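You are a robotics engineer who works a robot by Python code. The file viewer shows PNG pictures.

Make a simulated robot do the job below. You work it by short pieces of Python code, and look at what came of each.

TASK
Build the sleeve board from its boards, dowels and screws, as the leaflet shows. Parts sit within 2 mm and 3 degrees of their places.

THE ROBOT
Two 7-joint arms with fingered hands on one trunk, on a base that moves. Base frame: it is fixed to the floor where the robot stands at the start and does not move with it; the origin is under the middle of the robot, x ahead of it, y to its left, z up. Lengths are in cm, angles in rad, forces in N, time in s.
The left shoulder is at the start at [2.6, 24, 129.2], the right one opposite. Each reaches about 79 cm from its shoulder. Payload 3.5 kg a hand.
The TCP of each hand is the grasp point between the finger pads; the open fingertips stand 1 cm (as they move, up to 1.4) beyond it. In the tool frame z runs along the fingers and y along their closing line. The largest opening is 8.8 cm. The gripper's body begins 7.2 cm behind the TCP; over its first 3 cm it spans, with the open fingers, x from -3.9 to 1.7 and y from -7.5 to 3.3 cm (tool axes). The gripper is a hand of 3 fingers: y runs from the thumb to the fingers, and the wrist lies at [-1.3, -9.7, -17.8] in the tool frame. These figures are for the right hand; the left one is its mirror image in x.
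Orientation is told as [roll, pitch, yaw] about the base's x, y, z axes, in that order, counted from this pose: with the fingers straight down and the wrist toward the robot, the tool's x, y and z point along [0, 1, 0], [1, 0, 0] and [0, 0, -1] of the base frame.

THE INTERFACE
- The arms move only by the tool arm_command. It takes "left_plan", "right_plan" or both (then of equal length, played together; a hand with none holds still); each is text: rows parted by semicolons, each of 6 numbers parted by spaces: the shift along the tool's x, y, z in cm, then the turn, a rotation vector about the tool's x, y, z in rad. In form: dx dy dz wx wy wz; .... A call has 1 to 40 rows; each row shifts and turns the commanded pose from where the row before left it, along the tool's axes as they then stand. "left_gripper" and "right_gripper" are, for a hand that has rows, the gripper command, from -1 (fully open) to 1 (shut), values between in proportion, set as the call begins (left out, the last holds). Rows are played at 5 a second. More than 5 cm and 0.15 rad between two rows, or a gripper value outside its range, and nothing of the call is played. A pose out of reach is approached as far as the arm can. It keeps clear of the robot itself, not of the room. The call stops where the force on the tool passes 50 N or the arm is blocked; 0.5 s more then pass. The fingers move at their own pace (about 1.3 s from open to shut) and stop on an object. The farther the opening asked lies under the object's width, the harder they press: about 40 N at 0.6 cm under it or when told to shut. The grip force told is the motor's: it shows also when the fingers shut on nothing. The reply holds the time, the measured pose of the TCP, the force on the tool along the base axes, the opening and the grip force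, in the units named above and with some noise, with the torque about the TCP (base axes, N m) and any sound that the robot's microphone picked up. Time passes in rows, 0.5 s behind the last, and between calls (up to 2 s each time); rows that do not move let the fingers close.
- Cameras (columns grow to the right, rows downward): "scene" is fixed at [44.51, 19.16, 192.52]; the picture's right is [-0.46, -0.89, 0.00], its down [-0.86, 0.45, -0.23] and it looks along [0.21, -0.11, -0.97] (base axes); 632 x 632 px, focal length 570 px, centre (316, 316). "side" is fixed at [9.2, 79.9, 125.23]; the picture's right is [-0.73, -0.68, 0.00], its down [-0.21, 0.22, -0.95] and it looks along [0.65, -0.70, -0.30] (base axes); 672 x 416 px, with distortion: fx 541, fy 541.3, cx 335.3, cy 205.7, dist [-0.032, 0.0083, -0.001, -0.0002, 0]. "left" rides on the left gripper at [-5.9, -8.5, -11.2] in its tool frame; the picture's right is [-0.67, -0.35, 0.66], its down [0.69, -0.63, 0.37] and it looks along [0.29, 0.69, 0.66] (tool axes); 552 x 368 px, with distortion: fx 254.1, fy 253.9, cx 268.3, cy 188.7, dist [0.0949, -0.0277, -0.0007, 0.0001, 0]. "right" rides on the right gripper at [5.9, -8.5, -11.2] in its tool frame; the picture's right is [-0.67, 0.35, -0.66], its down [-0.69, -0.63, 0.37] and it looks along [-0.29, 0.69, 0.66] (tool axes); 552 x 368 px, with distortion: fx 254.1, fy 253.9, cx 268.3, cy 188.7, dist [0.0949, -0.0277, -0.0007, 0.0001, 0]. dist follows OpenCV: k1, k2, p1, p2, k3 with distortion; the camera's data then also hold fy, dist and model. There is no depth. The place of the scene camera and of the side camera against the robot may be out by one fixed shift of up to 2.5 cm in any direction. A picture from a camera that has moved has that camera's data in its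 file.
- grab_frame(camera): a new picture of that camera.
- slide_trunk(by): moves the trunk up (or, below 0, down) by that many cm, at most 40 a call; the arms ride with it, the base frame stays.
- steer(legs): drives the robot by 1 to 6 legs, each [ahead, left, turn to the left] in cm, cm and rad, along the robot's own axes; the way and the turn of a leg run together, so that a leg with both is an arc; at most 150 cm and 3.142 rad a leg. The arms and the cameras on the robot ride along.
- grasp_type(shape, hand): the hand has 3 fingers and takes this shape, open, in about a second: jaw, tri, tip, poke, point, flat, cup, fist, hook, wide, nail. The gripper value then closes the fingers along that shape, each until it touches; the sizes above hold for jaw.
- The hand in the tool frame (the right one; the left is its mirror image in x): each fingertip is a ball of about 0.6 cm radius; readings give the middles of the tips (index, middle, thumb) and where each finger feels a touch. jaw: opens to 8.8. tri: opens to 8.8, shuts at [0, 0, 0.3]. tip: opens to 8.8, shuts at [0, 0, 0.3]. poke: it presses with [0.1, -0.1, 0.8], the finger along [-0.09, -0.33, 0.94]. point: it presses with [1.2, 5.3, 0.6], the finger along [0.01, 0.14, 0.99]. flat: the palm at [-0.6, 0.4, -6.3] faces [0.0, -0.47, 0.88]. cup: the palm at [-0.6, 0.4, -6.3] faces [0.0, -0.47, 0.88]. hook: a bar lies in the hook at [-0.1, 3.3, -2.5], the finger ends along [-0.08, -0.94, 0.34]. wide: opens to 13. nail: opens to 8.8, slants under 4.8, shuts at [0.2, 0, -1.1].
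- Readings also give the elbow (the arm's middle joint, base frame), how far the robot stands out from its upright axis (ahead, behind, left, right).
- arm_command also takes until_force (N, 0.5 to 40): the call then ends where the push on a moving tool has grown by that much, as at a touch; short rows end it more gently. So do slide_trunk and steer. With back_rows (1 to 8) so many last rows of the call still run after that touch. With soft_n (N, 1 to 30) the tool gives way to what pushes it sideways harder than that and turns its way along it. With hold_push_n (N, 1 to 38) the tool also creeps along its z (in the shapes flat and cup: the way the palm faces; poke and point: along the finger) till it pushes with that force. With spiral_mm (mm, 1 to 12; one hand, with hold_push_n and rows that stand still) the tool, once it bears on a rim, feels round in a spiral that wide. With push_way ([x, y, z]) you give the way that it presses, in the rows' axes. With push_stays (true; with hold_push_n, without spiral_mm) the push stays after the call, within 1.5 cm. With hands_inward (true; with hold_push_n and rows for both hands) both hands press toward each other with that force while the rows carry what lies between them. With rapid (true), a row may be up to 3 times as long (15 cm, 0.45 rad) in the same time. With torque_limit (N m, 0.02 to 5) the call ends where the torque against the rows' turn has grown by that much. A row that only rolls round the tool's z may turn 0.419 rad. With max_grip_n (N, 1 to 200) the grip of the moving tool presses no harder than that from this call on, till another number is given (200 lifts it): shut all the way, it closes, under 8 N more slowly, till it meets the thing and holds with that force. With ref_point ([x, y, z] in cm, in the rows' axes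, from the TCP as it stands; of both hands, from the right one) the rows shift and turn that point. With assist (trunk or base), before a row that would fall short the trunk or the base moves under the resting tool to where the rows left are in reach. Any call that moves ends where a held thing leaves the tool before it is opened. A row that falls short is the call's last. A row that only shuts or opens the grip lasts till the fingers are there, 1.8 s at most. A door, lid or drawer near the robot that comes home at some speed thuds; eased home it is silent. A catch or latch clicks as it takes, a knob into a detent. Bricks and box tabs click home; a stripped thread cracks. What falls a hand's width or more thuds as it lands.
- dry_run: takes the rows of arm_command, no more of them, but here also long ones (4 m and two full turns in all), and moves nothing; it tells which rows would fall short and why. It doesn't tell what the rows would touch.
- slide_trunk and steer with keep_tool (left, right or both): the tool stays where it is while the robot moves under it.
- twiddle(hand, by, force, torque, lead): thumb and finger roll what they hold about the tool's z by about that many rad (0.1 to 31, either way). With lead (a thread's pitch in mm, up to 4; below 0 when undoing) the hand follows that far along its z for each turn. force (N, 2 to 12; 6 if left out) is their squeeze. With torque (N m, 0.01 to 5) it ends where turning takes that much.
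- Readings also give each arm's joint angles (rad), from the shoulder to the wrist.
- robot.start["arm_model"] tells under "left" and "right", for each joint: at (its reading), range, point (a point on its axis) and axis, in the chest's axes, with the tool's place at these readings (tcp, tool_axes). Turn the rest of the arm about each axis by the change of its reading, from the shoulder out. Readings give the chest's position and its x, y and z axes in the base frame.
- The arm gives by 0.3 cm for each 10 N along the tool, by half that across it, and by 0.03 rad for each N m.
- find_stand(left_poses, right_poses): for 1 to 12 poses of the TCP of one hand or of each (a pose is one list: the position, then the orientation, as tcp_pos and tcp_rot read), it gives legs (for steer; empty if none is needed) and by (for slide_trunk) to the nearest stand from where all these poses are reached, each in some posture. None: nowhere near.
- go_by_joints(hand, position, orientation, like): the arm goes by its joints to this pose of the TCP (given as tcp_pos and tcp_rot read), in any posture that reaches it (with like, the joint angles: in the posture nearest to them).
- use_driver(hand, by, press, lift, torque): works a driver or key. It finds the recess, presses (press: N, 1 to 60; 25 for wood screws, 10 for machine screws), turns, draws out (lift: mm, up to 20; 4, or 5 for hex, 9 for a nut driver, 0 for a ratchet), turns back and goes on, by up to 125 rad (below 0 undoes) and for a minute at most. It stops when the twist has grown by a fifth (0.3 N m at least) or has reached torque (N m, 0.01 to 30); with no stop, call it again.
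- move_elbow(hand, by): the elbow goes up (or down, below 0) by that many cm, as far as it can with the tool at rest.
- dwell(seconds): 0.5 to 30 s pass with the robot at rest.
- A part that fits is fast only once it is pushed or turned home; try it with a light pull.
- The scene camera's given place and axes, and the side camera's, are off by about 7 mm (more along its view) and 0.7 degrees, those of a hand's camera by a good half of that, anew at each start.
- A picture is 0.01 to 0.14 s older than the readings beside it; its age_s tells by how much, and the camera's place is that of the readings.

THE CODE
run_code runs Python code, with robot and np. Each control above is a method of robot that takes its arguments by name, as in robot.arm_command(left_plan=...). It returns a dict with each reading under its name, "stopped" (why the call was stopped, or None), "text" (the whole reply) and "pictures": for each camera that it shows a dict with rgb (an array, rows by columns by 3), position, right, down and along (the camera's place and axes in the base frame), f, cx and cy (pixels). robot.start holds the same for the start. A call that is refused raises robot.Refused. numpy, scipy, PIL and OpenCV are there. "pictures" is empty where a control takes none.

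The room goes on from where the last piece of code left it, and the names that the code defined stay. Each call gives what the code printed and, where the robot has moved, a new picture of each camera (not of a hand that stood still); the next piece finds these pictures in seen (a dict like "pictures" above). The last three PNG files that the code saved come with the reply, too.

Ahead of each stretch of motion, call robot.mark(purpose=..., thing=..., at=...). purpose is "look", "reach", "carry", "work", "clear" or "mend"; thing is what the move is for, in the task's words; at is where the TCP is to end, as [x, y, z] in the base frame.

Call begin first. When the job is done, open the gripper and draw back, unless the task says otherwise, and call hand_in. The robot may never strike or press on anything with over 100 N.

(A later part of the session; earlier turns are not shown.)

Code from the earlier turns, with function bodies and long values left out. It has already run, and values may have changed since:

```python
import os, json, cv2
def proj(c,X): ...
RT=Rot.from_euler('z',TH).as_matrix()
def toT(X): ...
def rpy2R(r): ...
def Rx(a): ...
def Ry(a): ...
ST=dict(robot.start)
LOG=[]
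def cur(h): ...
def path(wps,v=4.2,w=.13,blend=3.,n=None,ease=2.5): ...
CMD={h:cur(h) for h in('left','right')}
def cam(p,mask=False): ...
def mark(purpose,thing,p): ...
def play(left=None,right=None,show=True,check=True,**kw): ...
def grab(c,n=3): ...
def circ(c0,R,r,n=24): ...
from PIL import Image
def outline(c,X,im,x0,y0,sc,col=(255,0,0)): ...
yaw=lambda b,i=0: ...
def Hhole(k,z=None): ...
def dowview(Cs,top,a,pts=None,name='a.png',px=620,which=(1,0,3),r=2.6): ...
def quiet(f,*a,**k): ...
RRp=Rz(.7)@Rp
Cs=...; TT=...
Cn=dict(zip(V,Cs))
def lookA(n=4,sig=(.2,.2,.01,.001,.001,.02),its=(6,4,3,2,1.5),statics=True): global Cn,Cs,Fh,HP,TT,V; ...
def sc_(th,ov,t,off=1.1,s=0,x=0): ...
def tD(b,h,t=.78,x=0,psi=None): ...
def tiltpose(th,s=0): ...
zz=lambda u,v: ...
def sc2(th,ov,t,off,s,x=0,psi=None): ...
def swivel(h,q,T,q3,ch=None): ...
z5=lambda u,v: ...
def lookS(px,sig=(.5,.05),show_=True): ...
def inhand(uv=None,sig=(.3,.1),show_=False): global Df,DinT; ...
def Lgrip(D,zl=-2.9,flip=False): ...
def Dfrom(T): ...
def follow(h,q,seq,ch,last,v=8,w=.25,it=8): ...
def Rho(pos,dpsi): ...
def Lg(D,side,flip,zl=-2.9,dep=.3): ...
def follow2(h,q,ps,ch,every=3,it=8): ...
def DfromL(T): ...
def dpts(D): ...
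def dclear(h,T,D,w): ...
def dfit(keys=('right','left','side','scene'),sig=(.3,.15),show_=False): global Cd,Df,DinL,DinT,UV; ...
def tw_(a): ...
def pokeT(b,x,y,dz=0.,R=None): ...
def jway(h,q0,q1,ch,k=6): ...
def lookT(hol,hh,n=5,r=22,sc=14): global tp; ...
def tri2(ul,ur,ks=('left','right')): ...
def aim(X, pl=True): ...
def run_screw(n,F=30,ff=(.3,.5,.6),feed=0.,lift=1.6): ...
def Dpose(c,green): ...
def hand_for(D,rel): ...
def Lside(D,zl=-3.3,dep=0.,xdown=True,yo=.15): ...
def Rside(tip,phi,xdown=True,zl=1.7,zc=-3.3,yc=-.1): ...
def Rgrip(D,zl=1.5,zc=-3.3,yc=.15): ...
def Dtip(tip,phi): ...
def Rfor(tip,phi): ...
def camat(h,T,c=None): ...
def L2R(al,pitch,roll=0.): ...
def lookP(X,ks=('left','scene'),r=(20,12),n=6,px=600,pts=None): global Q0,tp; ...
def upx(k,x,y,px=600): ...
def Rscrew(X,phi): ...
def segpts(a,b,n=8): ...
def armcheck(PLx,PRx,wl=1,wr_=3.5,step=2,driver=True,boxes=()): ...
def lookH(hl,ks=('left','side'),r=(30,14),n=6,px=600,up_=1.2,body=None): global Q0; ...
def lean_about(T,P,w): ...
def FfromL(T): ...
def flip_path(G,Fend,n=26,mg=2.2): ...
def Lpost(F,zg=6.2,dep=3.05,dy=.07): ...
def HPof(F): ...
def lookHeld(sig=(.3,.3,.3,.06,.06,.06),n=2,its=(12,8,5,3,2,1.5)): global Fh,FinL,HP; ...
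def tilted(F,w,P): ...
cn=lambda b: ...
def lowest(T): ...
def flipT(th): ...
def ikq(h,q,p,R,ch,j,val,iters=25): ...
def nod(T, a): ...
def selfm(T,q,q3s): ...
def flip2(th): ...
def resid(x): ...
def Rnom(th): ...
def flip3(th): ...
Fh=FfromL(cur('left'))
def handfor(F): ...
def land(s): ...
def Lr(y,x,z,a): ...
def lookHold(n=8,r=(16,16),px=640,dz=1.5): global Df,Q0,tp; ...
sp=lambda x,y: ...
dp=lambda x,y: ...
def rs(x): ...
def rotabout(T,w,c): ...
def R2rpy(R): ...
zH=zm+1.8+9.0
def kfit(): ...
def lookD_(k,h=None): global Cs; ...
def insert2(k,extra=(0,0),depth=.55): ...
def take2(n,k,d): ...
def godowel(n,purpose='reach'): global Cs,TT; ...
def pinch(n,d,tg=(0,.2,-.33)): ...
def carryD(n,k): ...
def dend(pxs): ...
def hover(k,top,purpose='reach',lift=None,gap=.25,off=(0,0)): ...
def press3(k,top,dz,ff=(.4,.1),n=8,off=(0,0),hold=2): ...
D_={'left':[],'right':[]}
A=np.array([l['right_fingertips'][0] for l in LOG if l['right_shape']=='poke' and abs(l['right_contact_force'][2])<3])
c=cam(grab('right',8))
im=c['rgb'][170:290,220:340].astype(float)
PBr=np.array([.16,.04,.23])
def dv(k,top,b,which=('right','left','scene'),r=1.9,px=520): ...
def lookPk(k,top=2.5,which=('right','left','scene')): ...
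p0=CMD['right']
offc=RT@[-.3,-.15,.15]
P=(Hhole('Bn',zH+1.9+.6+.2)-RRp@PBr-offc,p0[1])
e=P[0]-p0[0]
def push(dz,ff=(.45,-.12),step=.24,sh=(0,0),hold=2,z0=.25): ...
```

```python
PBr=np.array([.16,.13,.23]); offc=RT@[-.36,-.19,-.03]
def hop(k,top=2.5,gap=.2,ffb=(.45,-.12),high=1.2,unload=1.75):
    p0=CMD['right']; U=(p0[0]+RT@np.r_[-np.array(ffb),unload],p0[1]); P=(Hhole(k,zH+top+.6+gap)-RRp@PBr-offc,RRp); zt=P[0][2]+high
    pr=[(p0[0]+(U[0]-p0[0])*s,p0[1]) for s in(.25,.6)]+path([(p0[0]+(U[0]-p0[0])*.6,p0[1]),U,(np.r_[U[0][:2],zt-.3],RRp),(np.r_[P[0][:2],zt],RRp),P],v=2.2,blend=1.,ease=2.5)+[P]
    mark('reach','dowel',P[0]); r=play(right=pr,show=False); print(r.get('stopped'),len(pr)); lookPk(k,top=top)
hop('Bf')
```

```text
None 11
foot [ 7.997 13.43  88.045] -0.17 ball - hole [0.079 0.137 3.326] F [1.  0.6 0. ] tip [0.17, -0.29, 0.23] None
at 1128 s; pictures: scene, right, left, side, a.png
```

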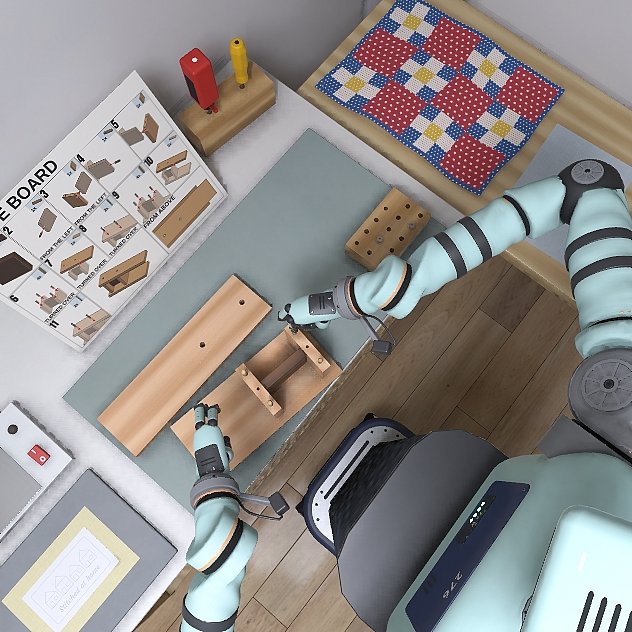

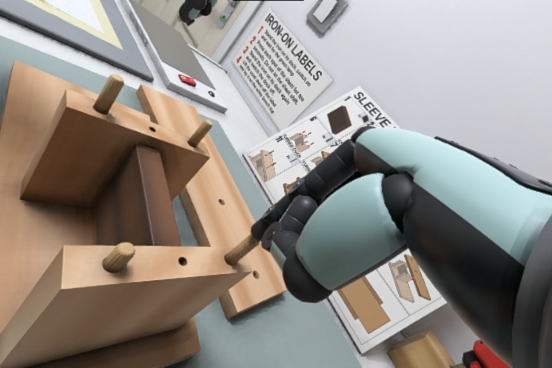

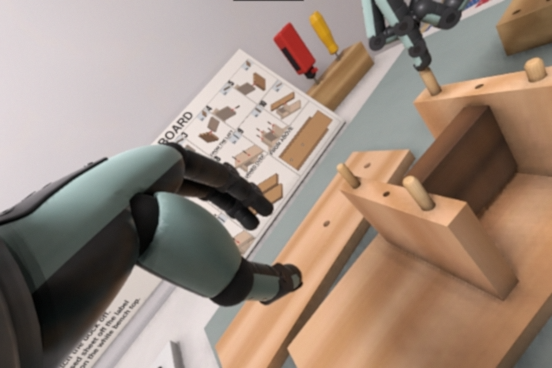

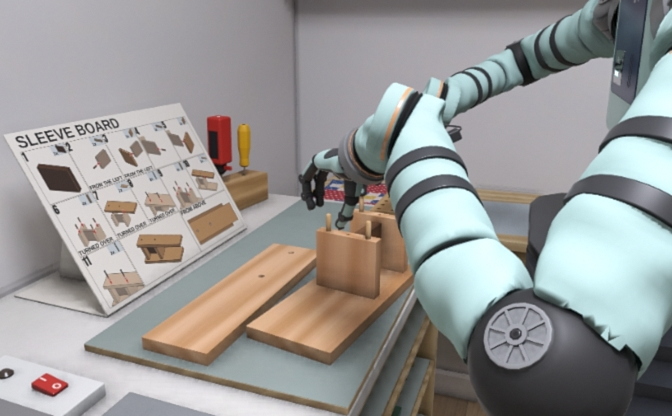

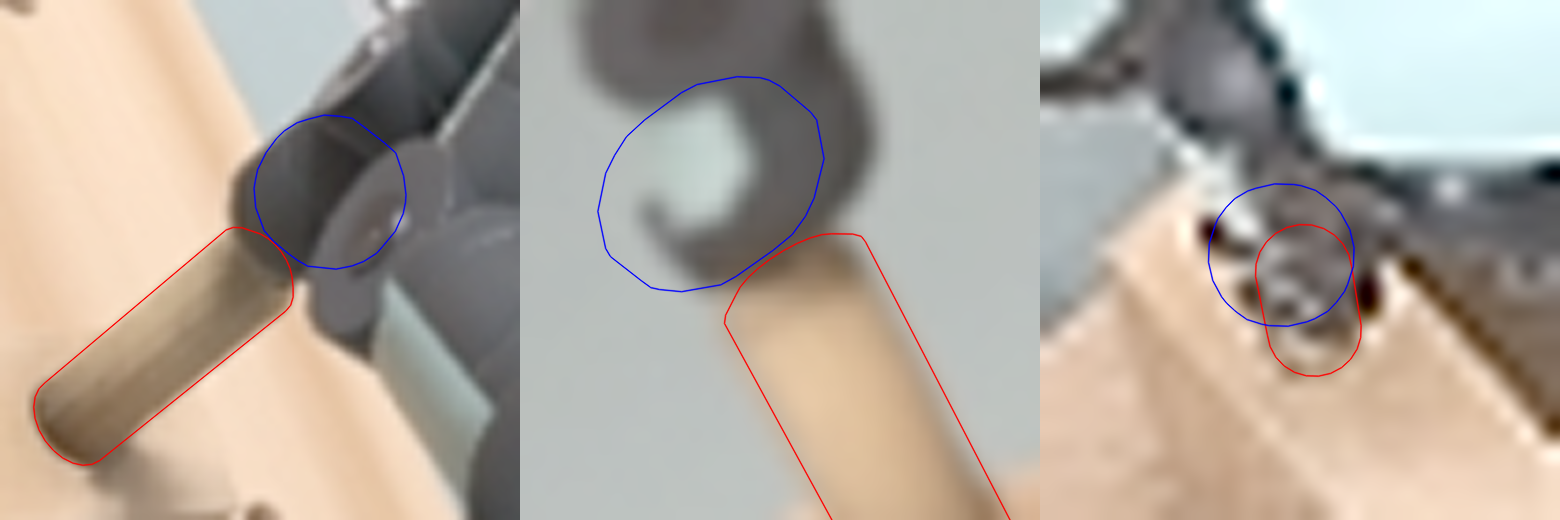

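```python
push(3.15,sh=(.2,.1),ff=(.35,-.15),step=.27)
lookPk('Bf',top=1.15)
```

```text
None []
foot [ 7.994 13.431 88.046] -0.17 ball - hole [0.211 0.106 1.622] F [-3.8 -1.6 35.5] tip [0.28, 0.06, 0.34] [0.1, -0.02, 0.44]
at 1132 s; pictures: scene, right, left, side, a.png
```

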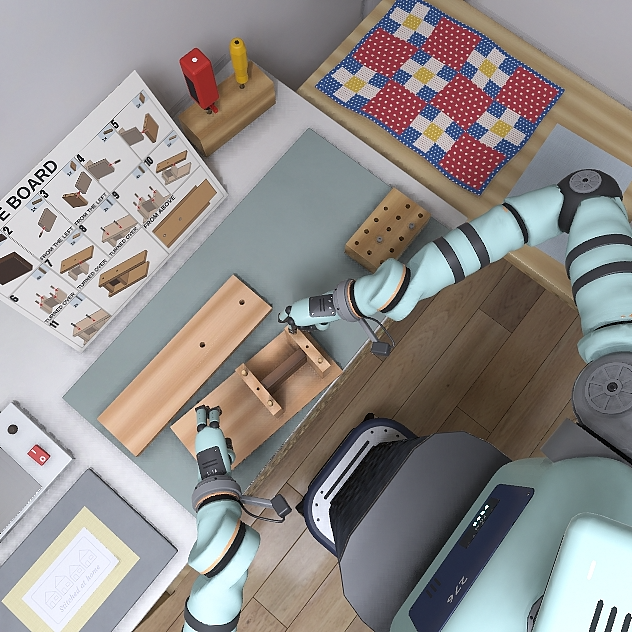

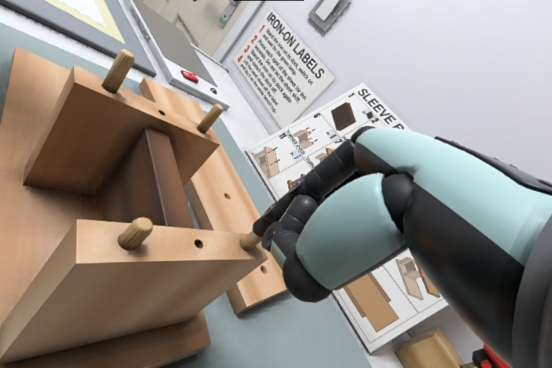

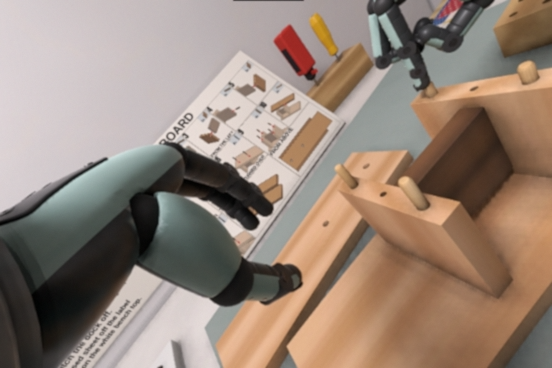

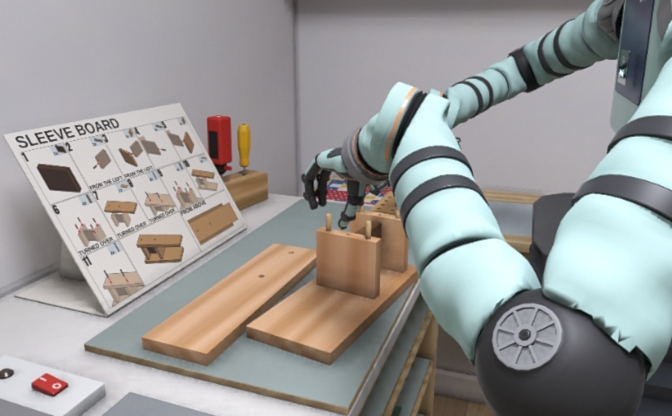

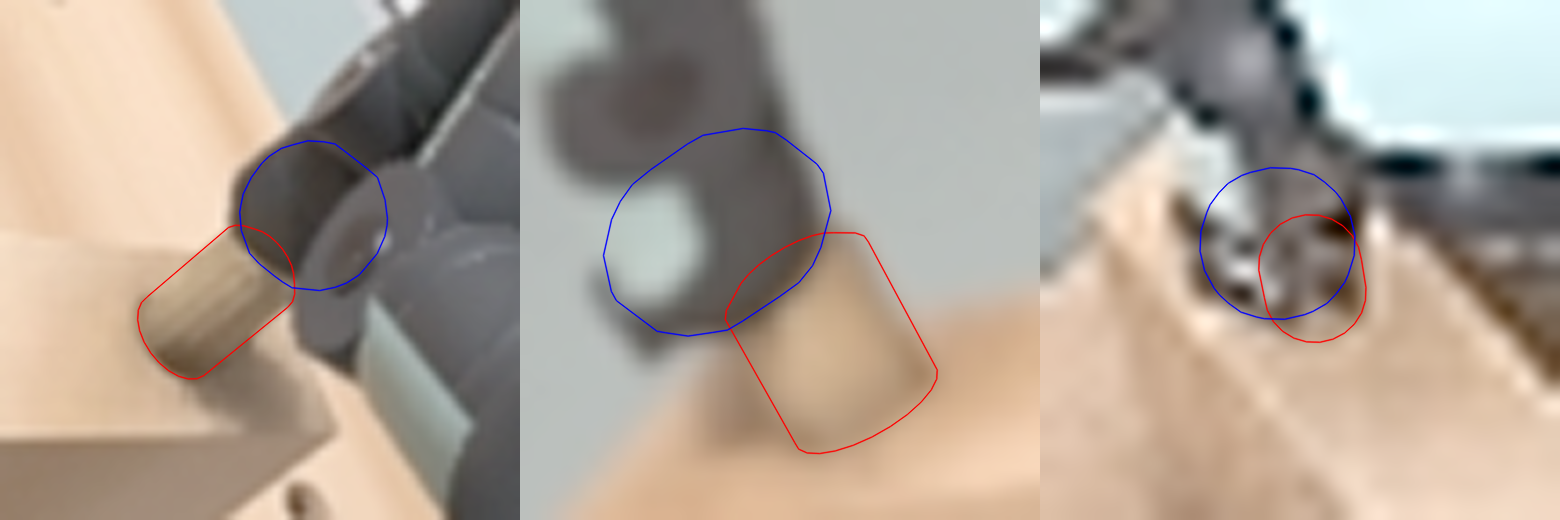

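```python
PBr=np.array([.16,.0,.23])
hop('Af',ffb=(.35,-.15),gap=.3)
```

```text
None 13
foot [ 8.007 13.43  88.048] -0.17 ball - hole [0.051 0.091 3.287] F [0.2 0.  0.4] tip [0.23, -0.05, 0.29] None
at 1134 s; pictures: scene, right, left, side, a.png
```

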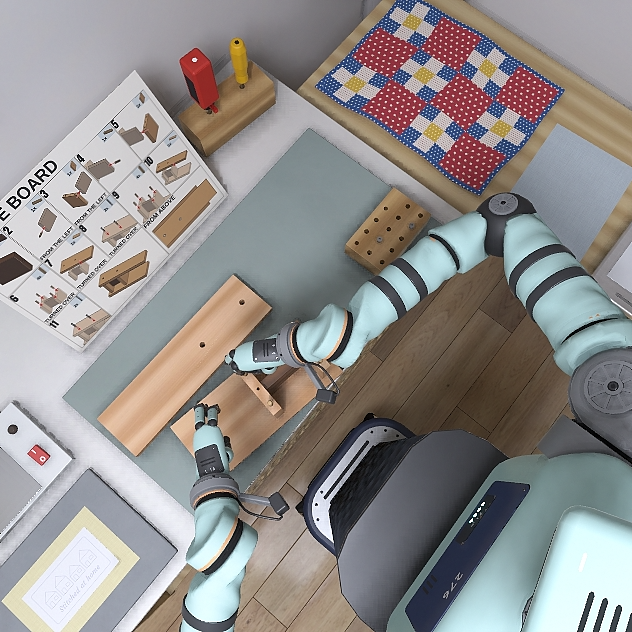

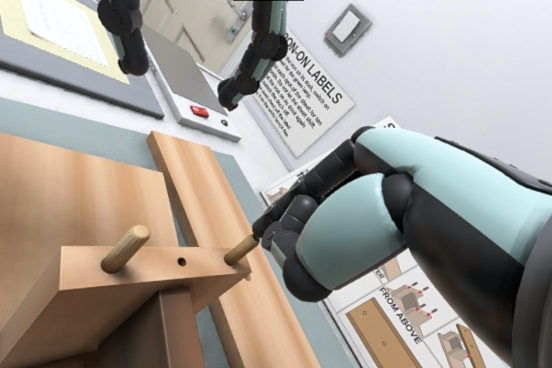

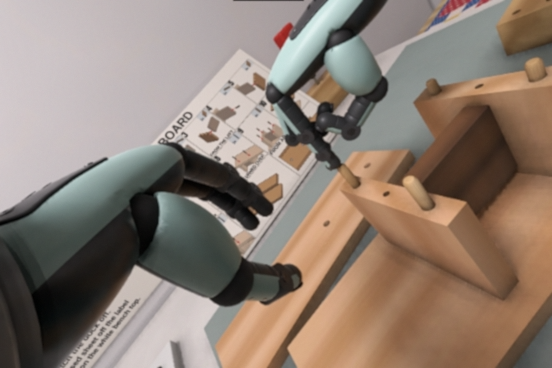

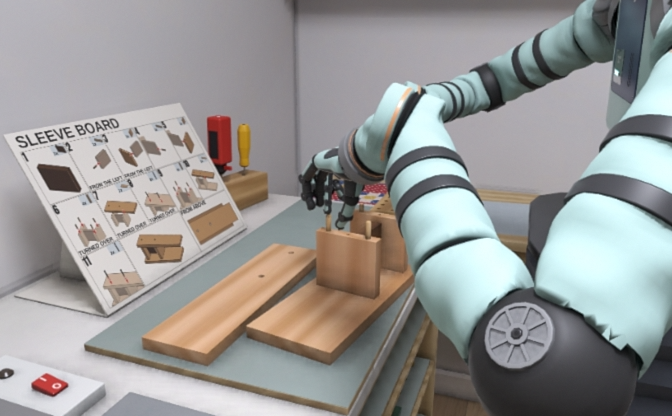

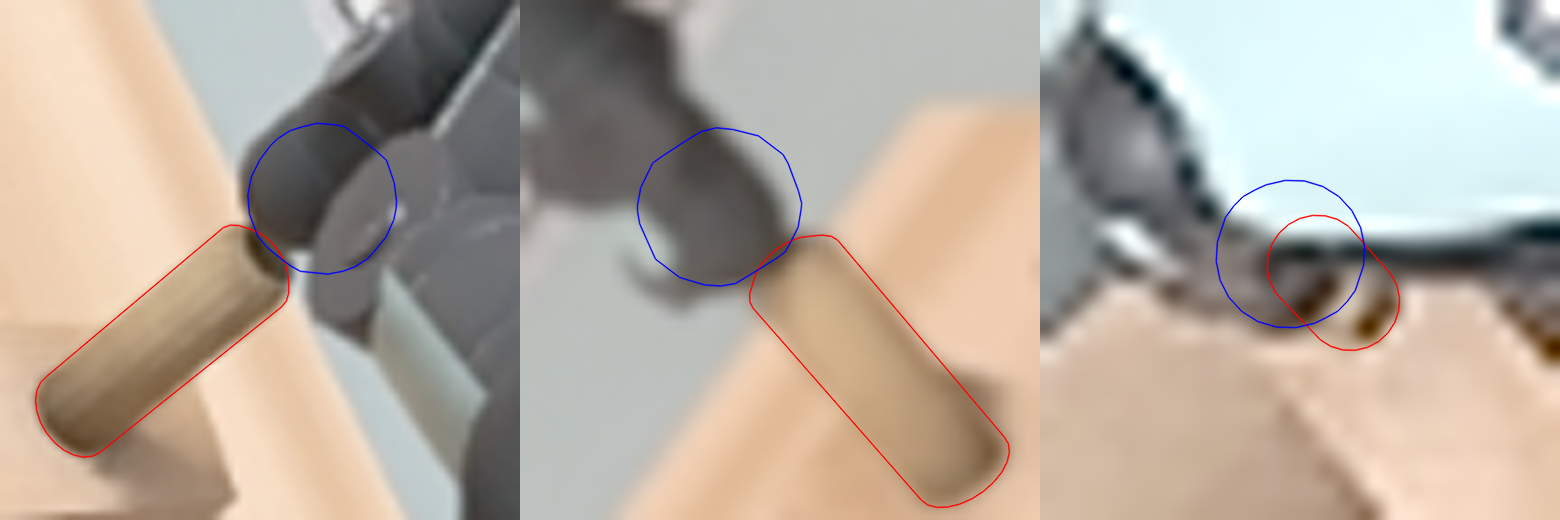

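```python
push(3.2,sh=(-.19,-.2),ff=(.42,-.1),step=.27)
lookPk('Af',top=1.15)
```

```text
None []
foot [ 8.006 13.435 88.048] -0.17 ball - hole [-0.033 -0.071  1.644] F [ 0.4 -0.3 34.4] tip [0.23, -0.05, 0.29] [0.21, -0.03, 0.44]
at 1138 s; pictures: scene, right, side, a.png
```

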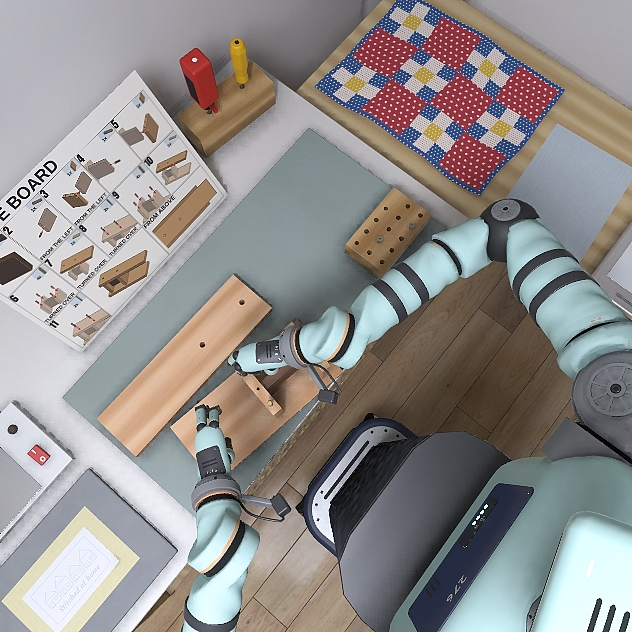

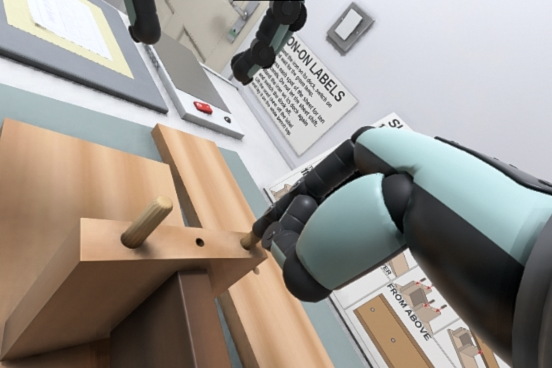

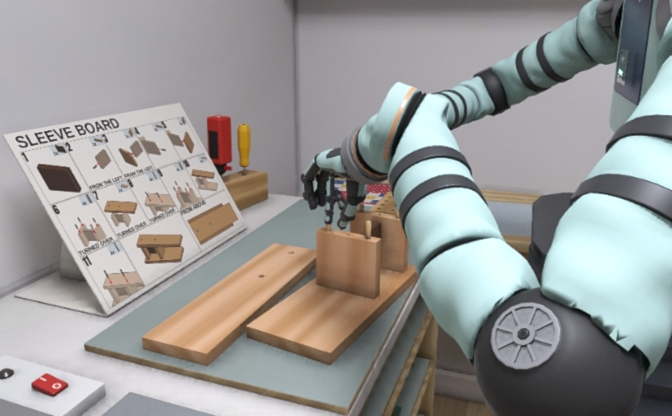

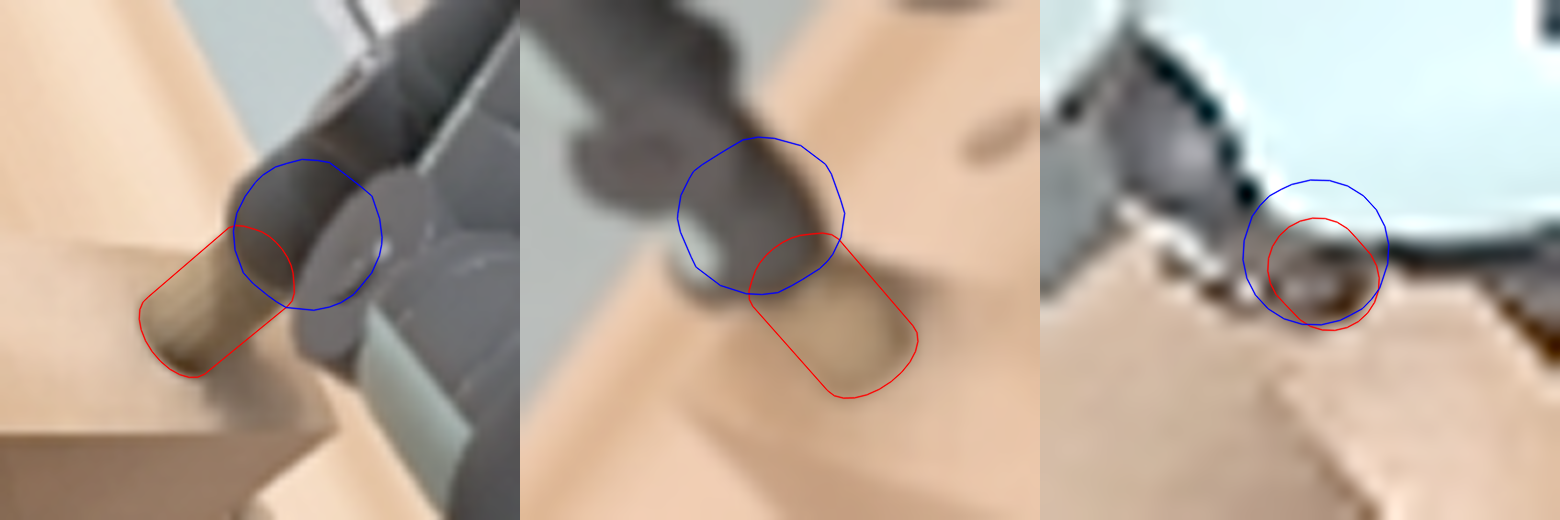

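```python
z0=cur('right')[0][2]; push(.35,ff=(0,0),step=.18,hold=2); print(cur('right')[0][2]-z0)
lookPk('Af',top=1.15)
```

```text
None []
-0.07000000000000739
foot [ 8.004 13.436 88.048] -0.169 ball - hole [-0.102 -0.079  1.508] F [-1.5 -2.2 37.2] tip [0.22, 0.03, 0.3] [0.0, 0.09, 0.62]
at 1139 s; pictures: scene, side, a.png
```

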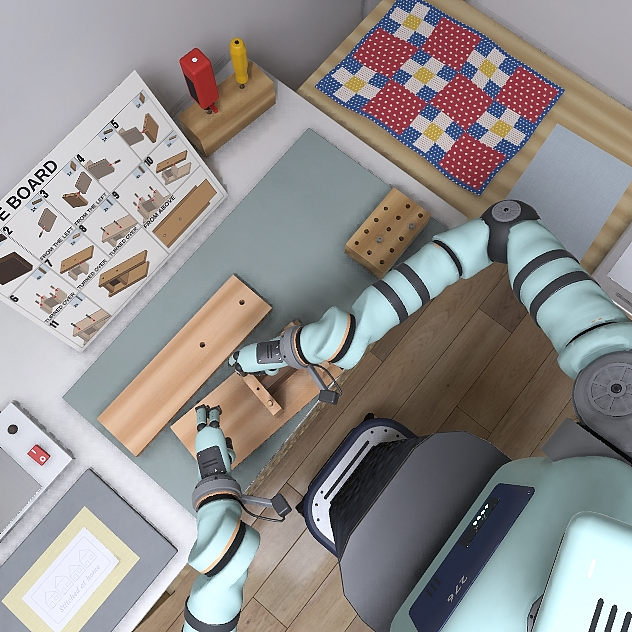

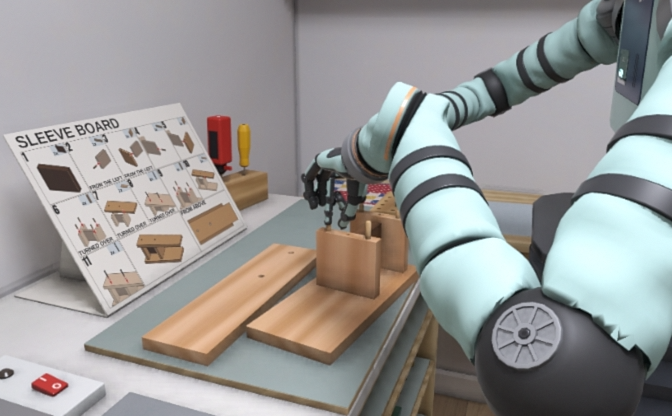

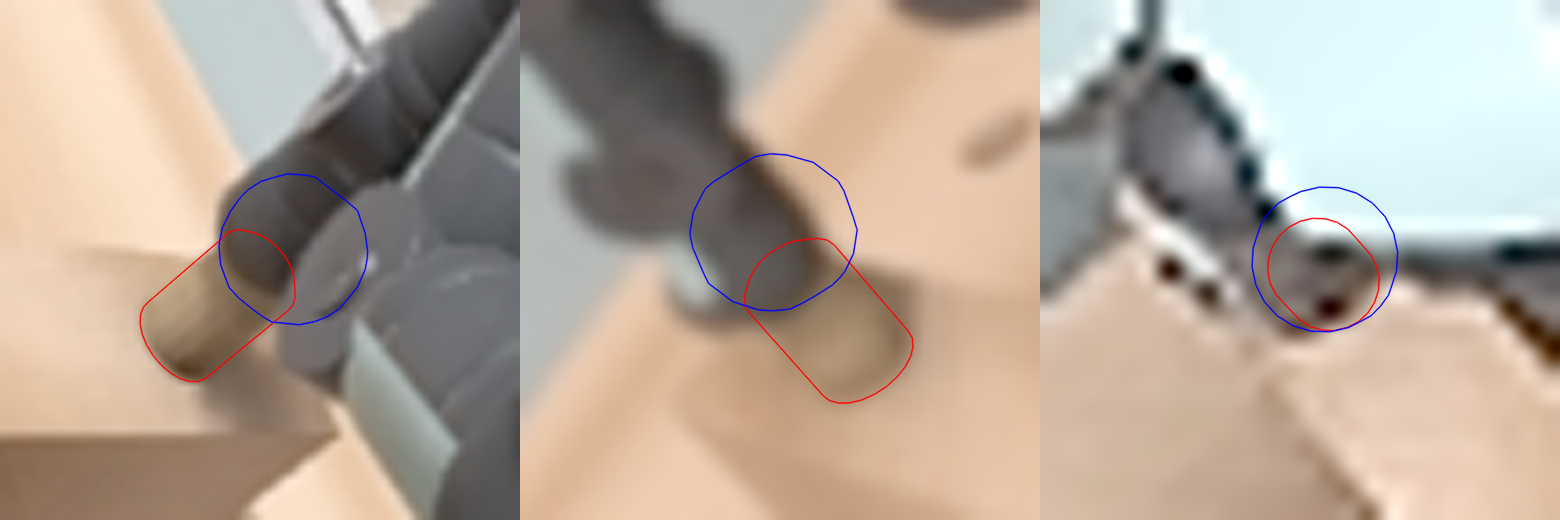

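```python
PBr=np.array([.16,.08,.23])
hop('An',ffb=(.42,-.1),gap=.3,unload=1.85)
def heights(ks,c,top=1.15,px=380,name='k.png'):
    out=[]
    for k in ks:
        X=Hhole(k,zH+.6); uv=proj(c,X)[0]; rr=max(int(1.3*c['fx']/np.linalg.norm(X-c['t'])*1.3),8); x0,y0=int(uv[0]-rr),int(uv[1]-rr); sc=px/(2*rr)
        im=np.pad(c['rgb'],((300,300),(300,300),(0,0)))[y0+300:y0+300+2*rr,x0+300:x0+300+2*rr]; o=cv2.resize(im,(px,px),interpolation=cv2.INTER_CUBIC)
        outline(c,np.r_[circ(Hhole(k,zH),RT,.4),circ(Hhole(k,zH+top-.1),RT,.4),circ(Hhole(k,zH+top),RT,.3)],o,x0,y0,sc); out.append(o)
    Image.fromarray(np.concatenate(out,1)).save(name)
heights(['Bn','Bf','Af'],Cn['left'])
```

```text
None 11
foot [ 8.002 13.42  88.051] -0.169 ball - hole [0.054 0.128 3.438] F [ 0.1 -0.6  1.4] tip [0.17, 0.08, 0.16] None
at 1141 s; pictures: scene, right, left, side, a.png, k.png
```

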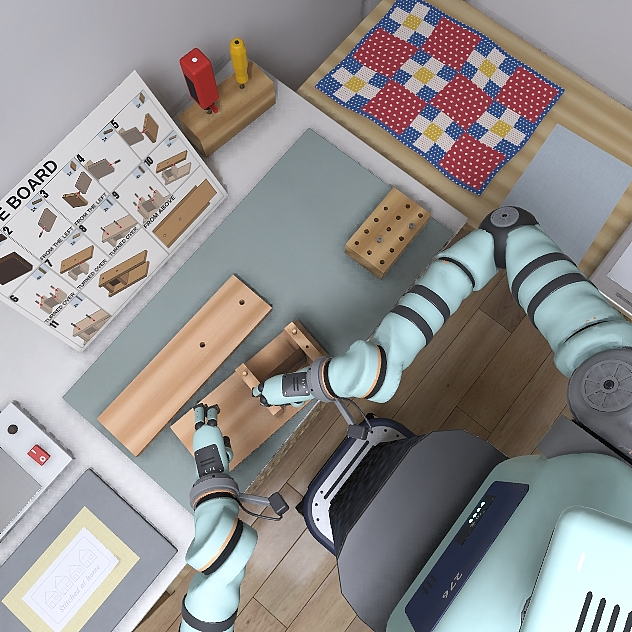

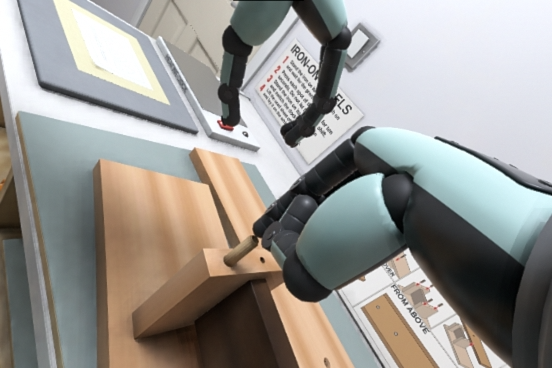

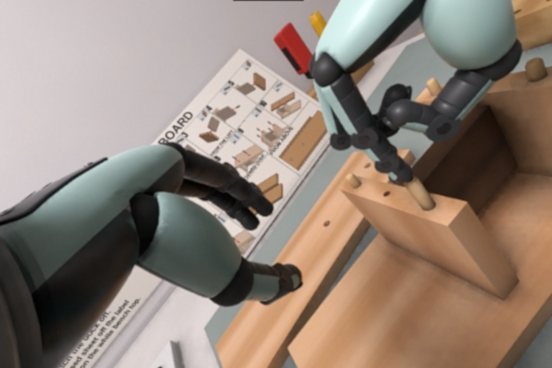

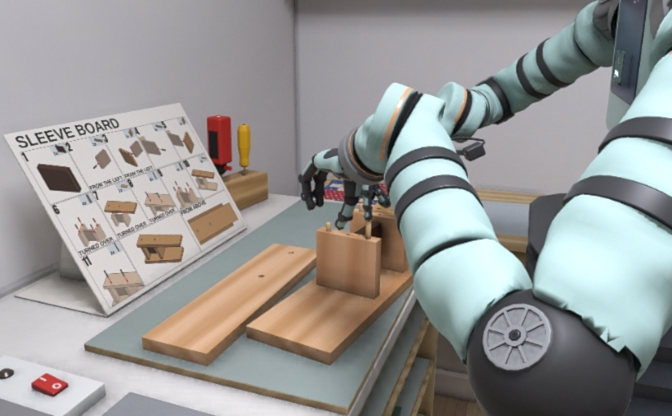

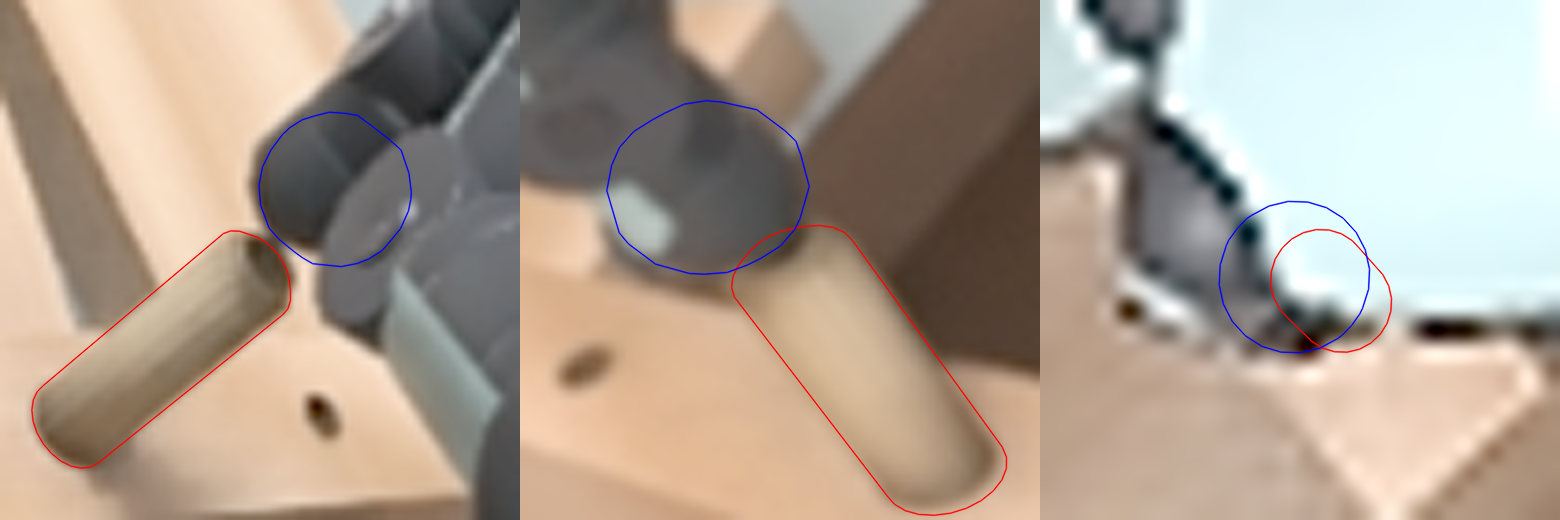

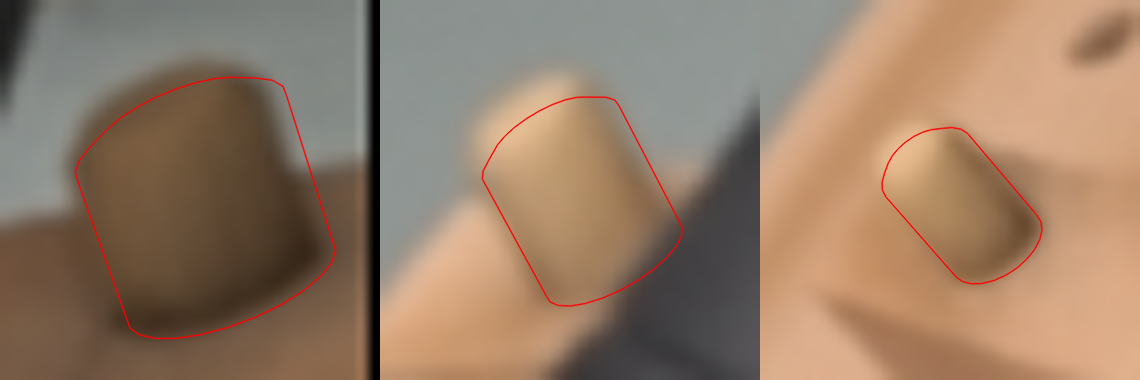

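```python
push(3.72,sh=(-.13,-.18),ff=(.45,-.08),step=.28,z0=.4,hold=3)
lookPk('An',top=1.2)
```

```text
None []
foot [ 8.006 13.427 88.048] -0.168 ball - hole [-0.048 -0.048  1.347] F [-1.6 -1.1 41. ] tip [0.21, 0.05, 0.37] [0.11, 0.14, 0.53]
at 1145 s; pictures: scene, right, left, side, a.png
```

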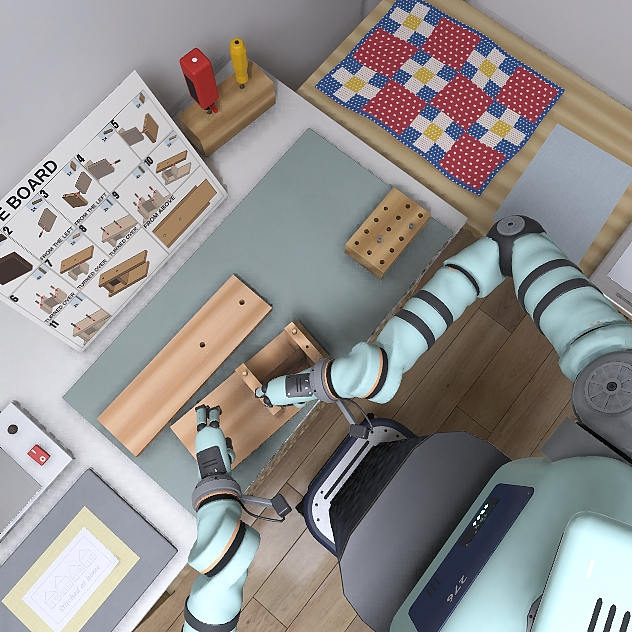

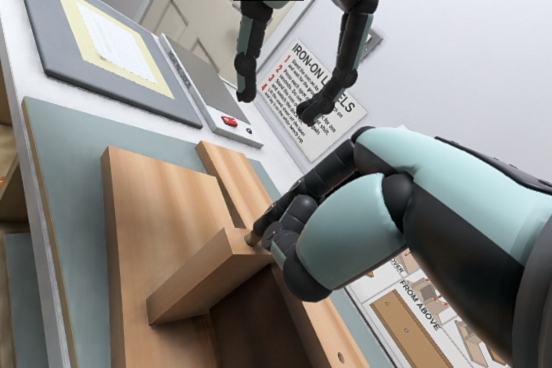

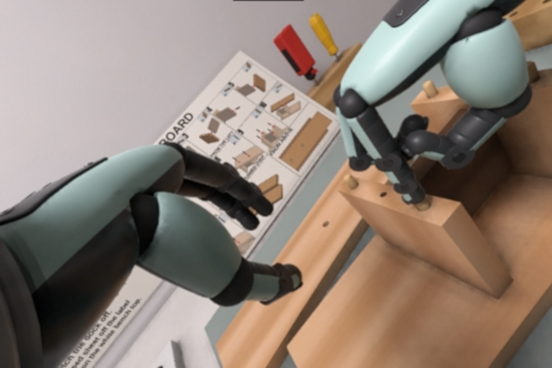

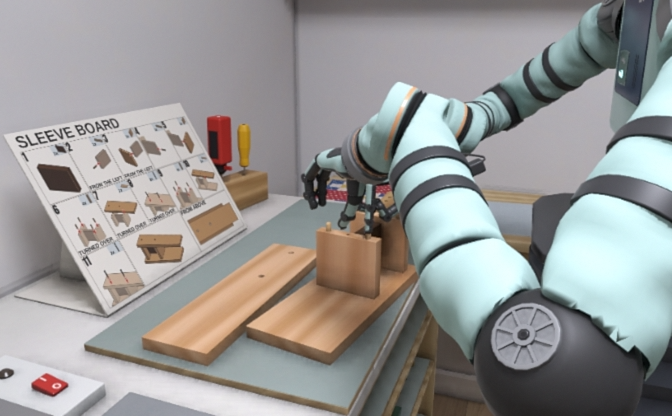

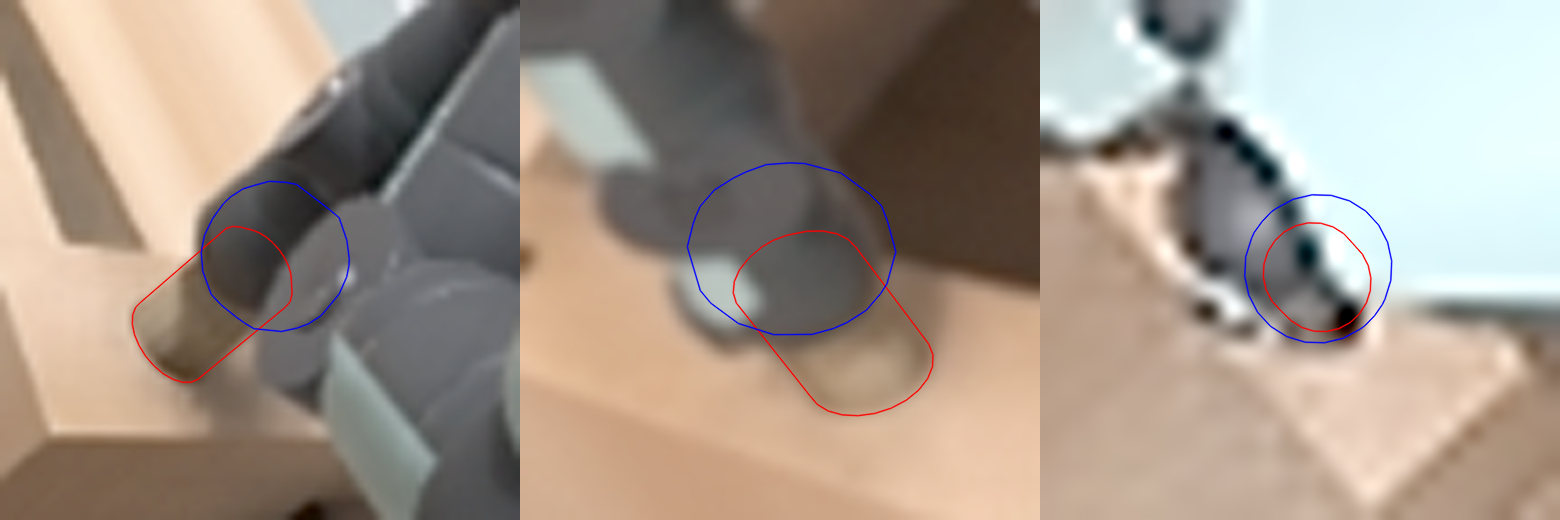

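```python
for l in LOG[-9:]:
    p=np.array(l['right_tcp_pos']); R=rpy2R(l['right_tcp_rot']); print(l['clock'],round((p+R@np.array(l['right_fingertips'][0]))[2]-zH,2),round(p[2]-zH,2),l.get('right_mean force'))
for i in (114,115,116,117,186,187,189):
    l=LOG[i]; print(i,round(l['right_tcp_pos'][2],2),l['right_contact_force'],l['text'].split('\n')[-1][:80])
print([ (i,l) for i,L in enumerate(LOG) for l in L['text'].split('\n') if 'click' in l or 'thud' in l or 'heard' in l][:30])
```

```text
1122.8 2.54 2.77 None
1125.6 1.42 1.77 [-1.74, -0.78, 36.41]
1128.3 3.17 3.47 None
1131.5 1.59 1.87 [-2.89, -2.97, 35.52]
1134.3 3.37 3.64 None
1137.5 1.63 1.9 [0.44, -0.14, 34.36]
1138.6 1.58 1.83 [-0.5, -2.62, 37.24]
1140.9 3.64 3.75 None
1144.7 1.22 1.53 [-1.0, -1.63, 41.0]
114 99.65 [1.2, 0.4, 36.0] chest axes: [[0.9155, 0.4017, -0.0211], [-0.4018, 0.9157, -0.0002], [0.0192, 0.0
115 99.6 [-2.0, -3.5, 36.8] chest axes: [[0.9155, 0.4017, -0.0202], [-0.4018, 0.9157, 0.0001], [0.0185, 0.00
116 99.49 [-1.2, -2.9, 41.1] chest axes: [[0.9155, 0.4017, -0.0198], [-0.4018, 0.9157, 0.0001], [0.0182, 0.00
117 99.24 [-0.7, -2.3, 47.4] chest axes: [[0.9156, 0.4017, -0.0194], [-0.4018, 0.9157, 0.0], [0.0178, 0.0078,
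186 98.68 [-1.5, -3.1, 27.8] chest axes: [[0.9155, 0.4017, -0.02], [-0.4018, 0.9157, 0.0011], [0.0188, 0.0071
187 97.94 [2.7, 4.5, 42.9] chest axes: [[0.9155, 0.4017, -0.0197], [-0.4018, 0.9157, 0.0008], [0.0184, 0.00
189 97.86 [0.6, -0.6, 37.5] chest axes: [[0.9156, 0.4017, -0.0201], [-0.4018, 0.9157, 0.0012], [0.0189, 0.00
[(63, 'heard: thud'), (73, 'heard: thud'), (250, 'heard: thud'), (251, 'heard: thud'), (252, 'heard: thud, click, thud'), (268, 'heard: click'), (338, 'heard: click')]
at 1145 s; pictures: none, as the robot has not moved
```

```python
hop('Bf',top=1.4,ffb=(.45,-.08),gap=.3,unload=2.1,high=1.4)
heights(['Bn','Bf','An','Af'],Cn['left'],top=1.2)
heights(['Bn','Bf','An','Af'],Cn['right'],top=1.2,name='d1.png')
```

```text
None 13
foot [ 7.995 13.431 88.049] -0.17 ball - hole [-0.039  0.161  2.274] F [-0.4  0.5  0.4] tip [0.21, 0.05, 0.37] None
at 1148 s; pictures: scene, right, left, side, a.png, k.png, d1.png
```

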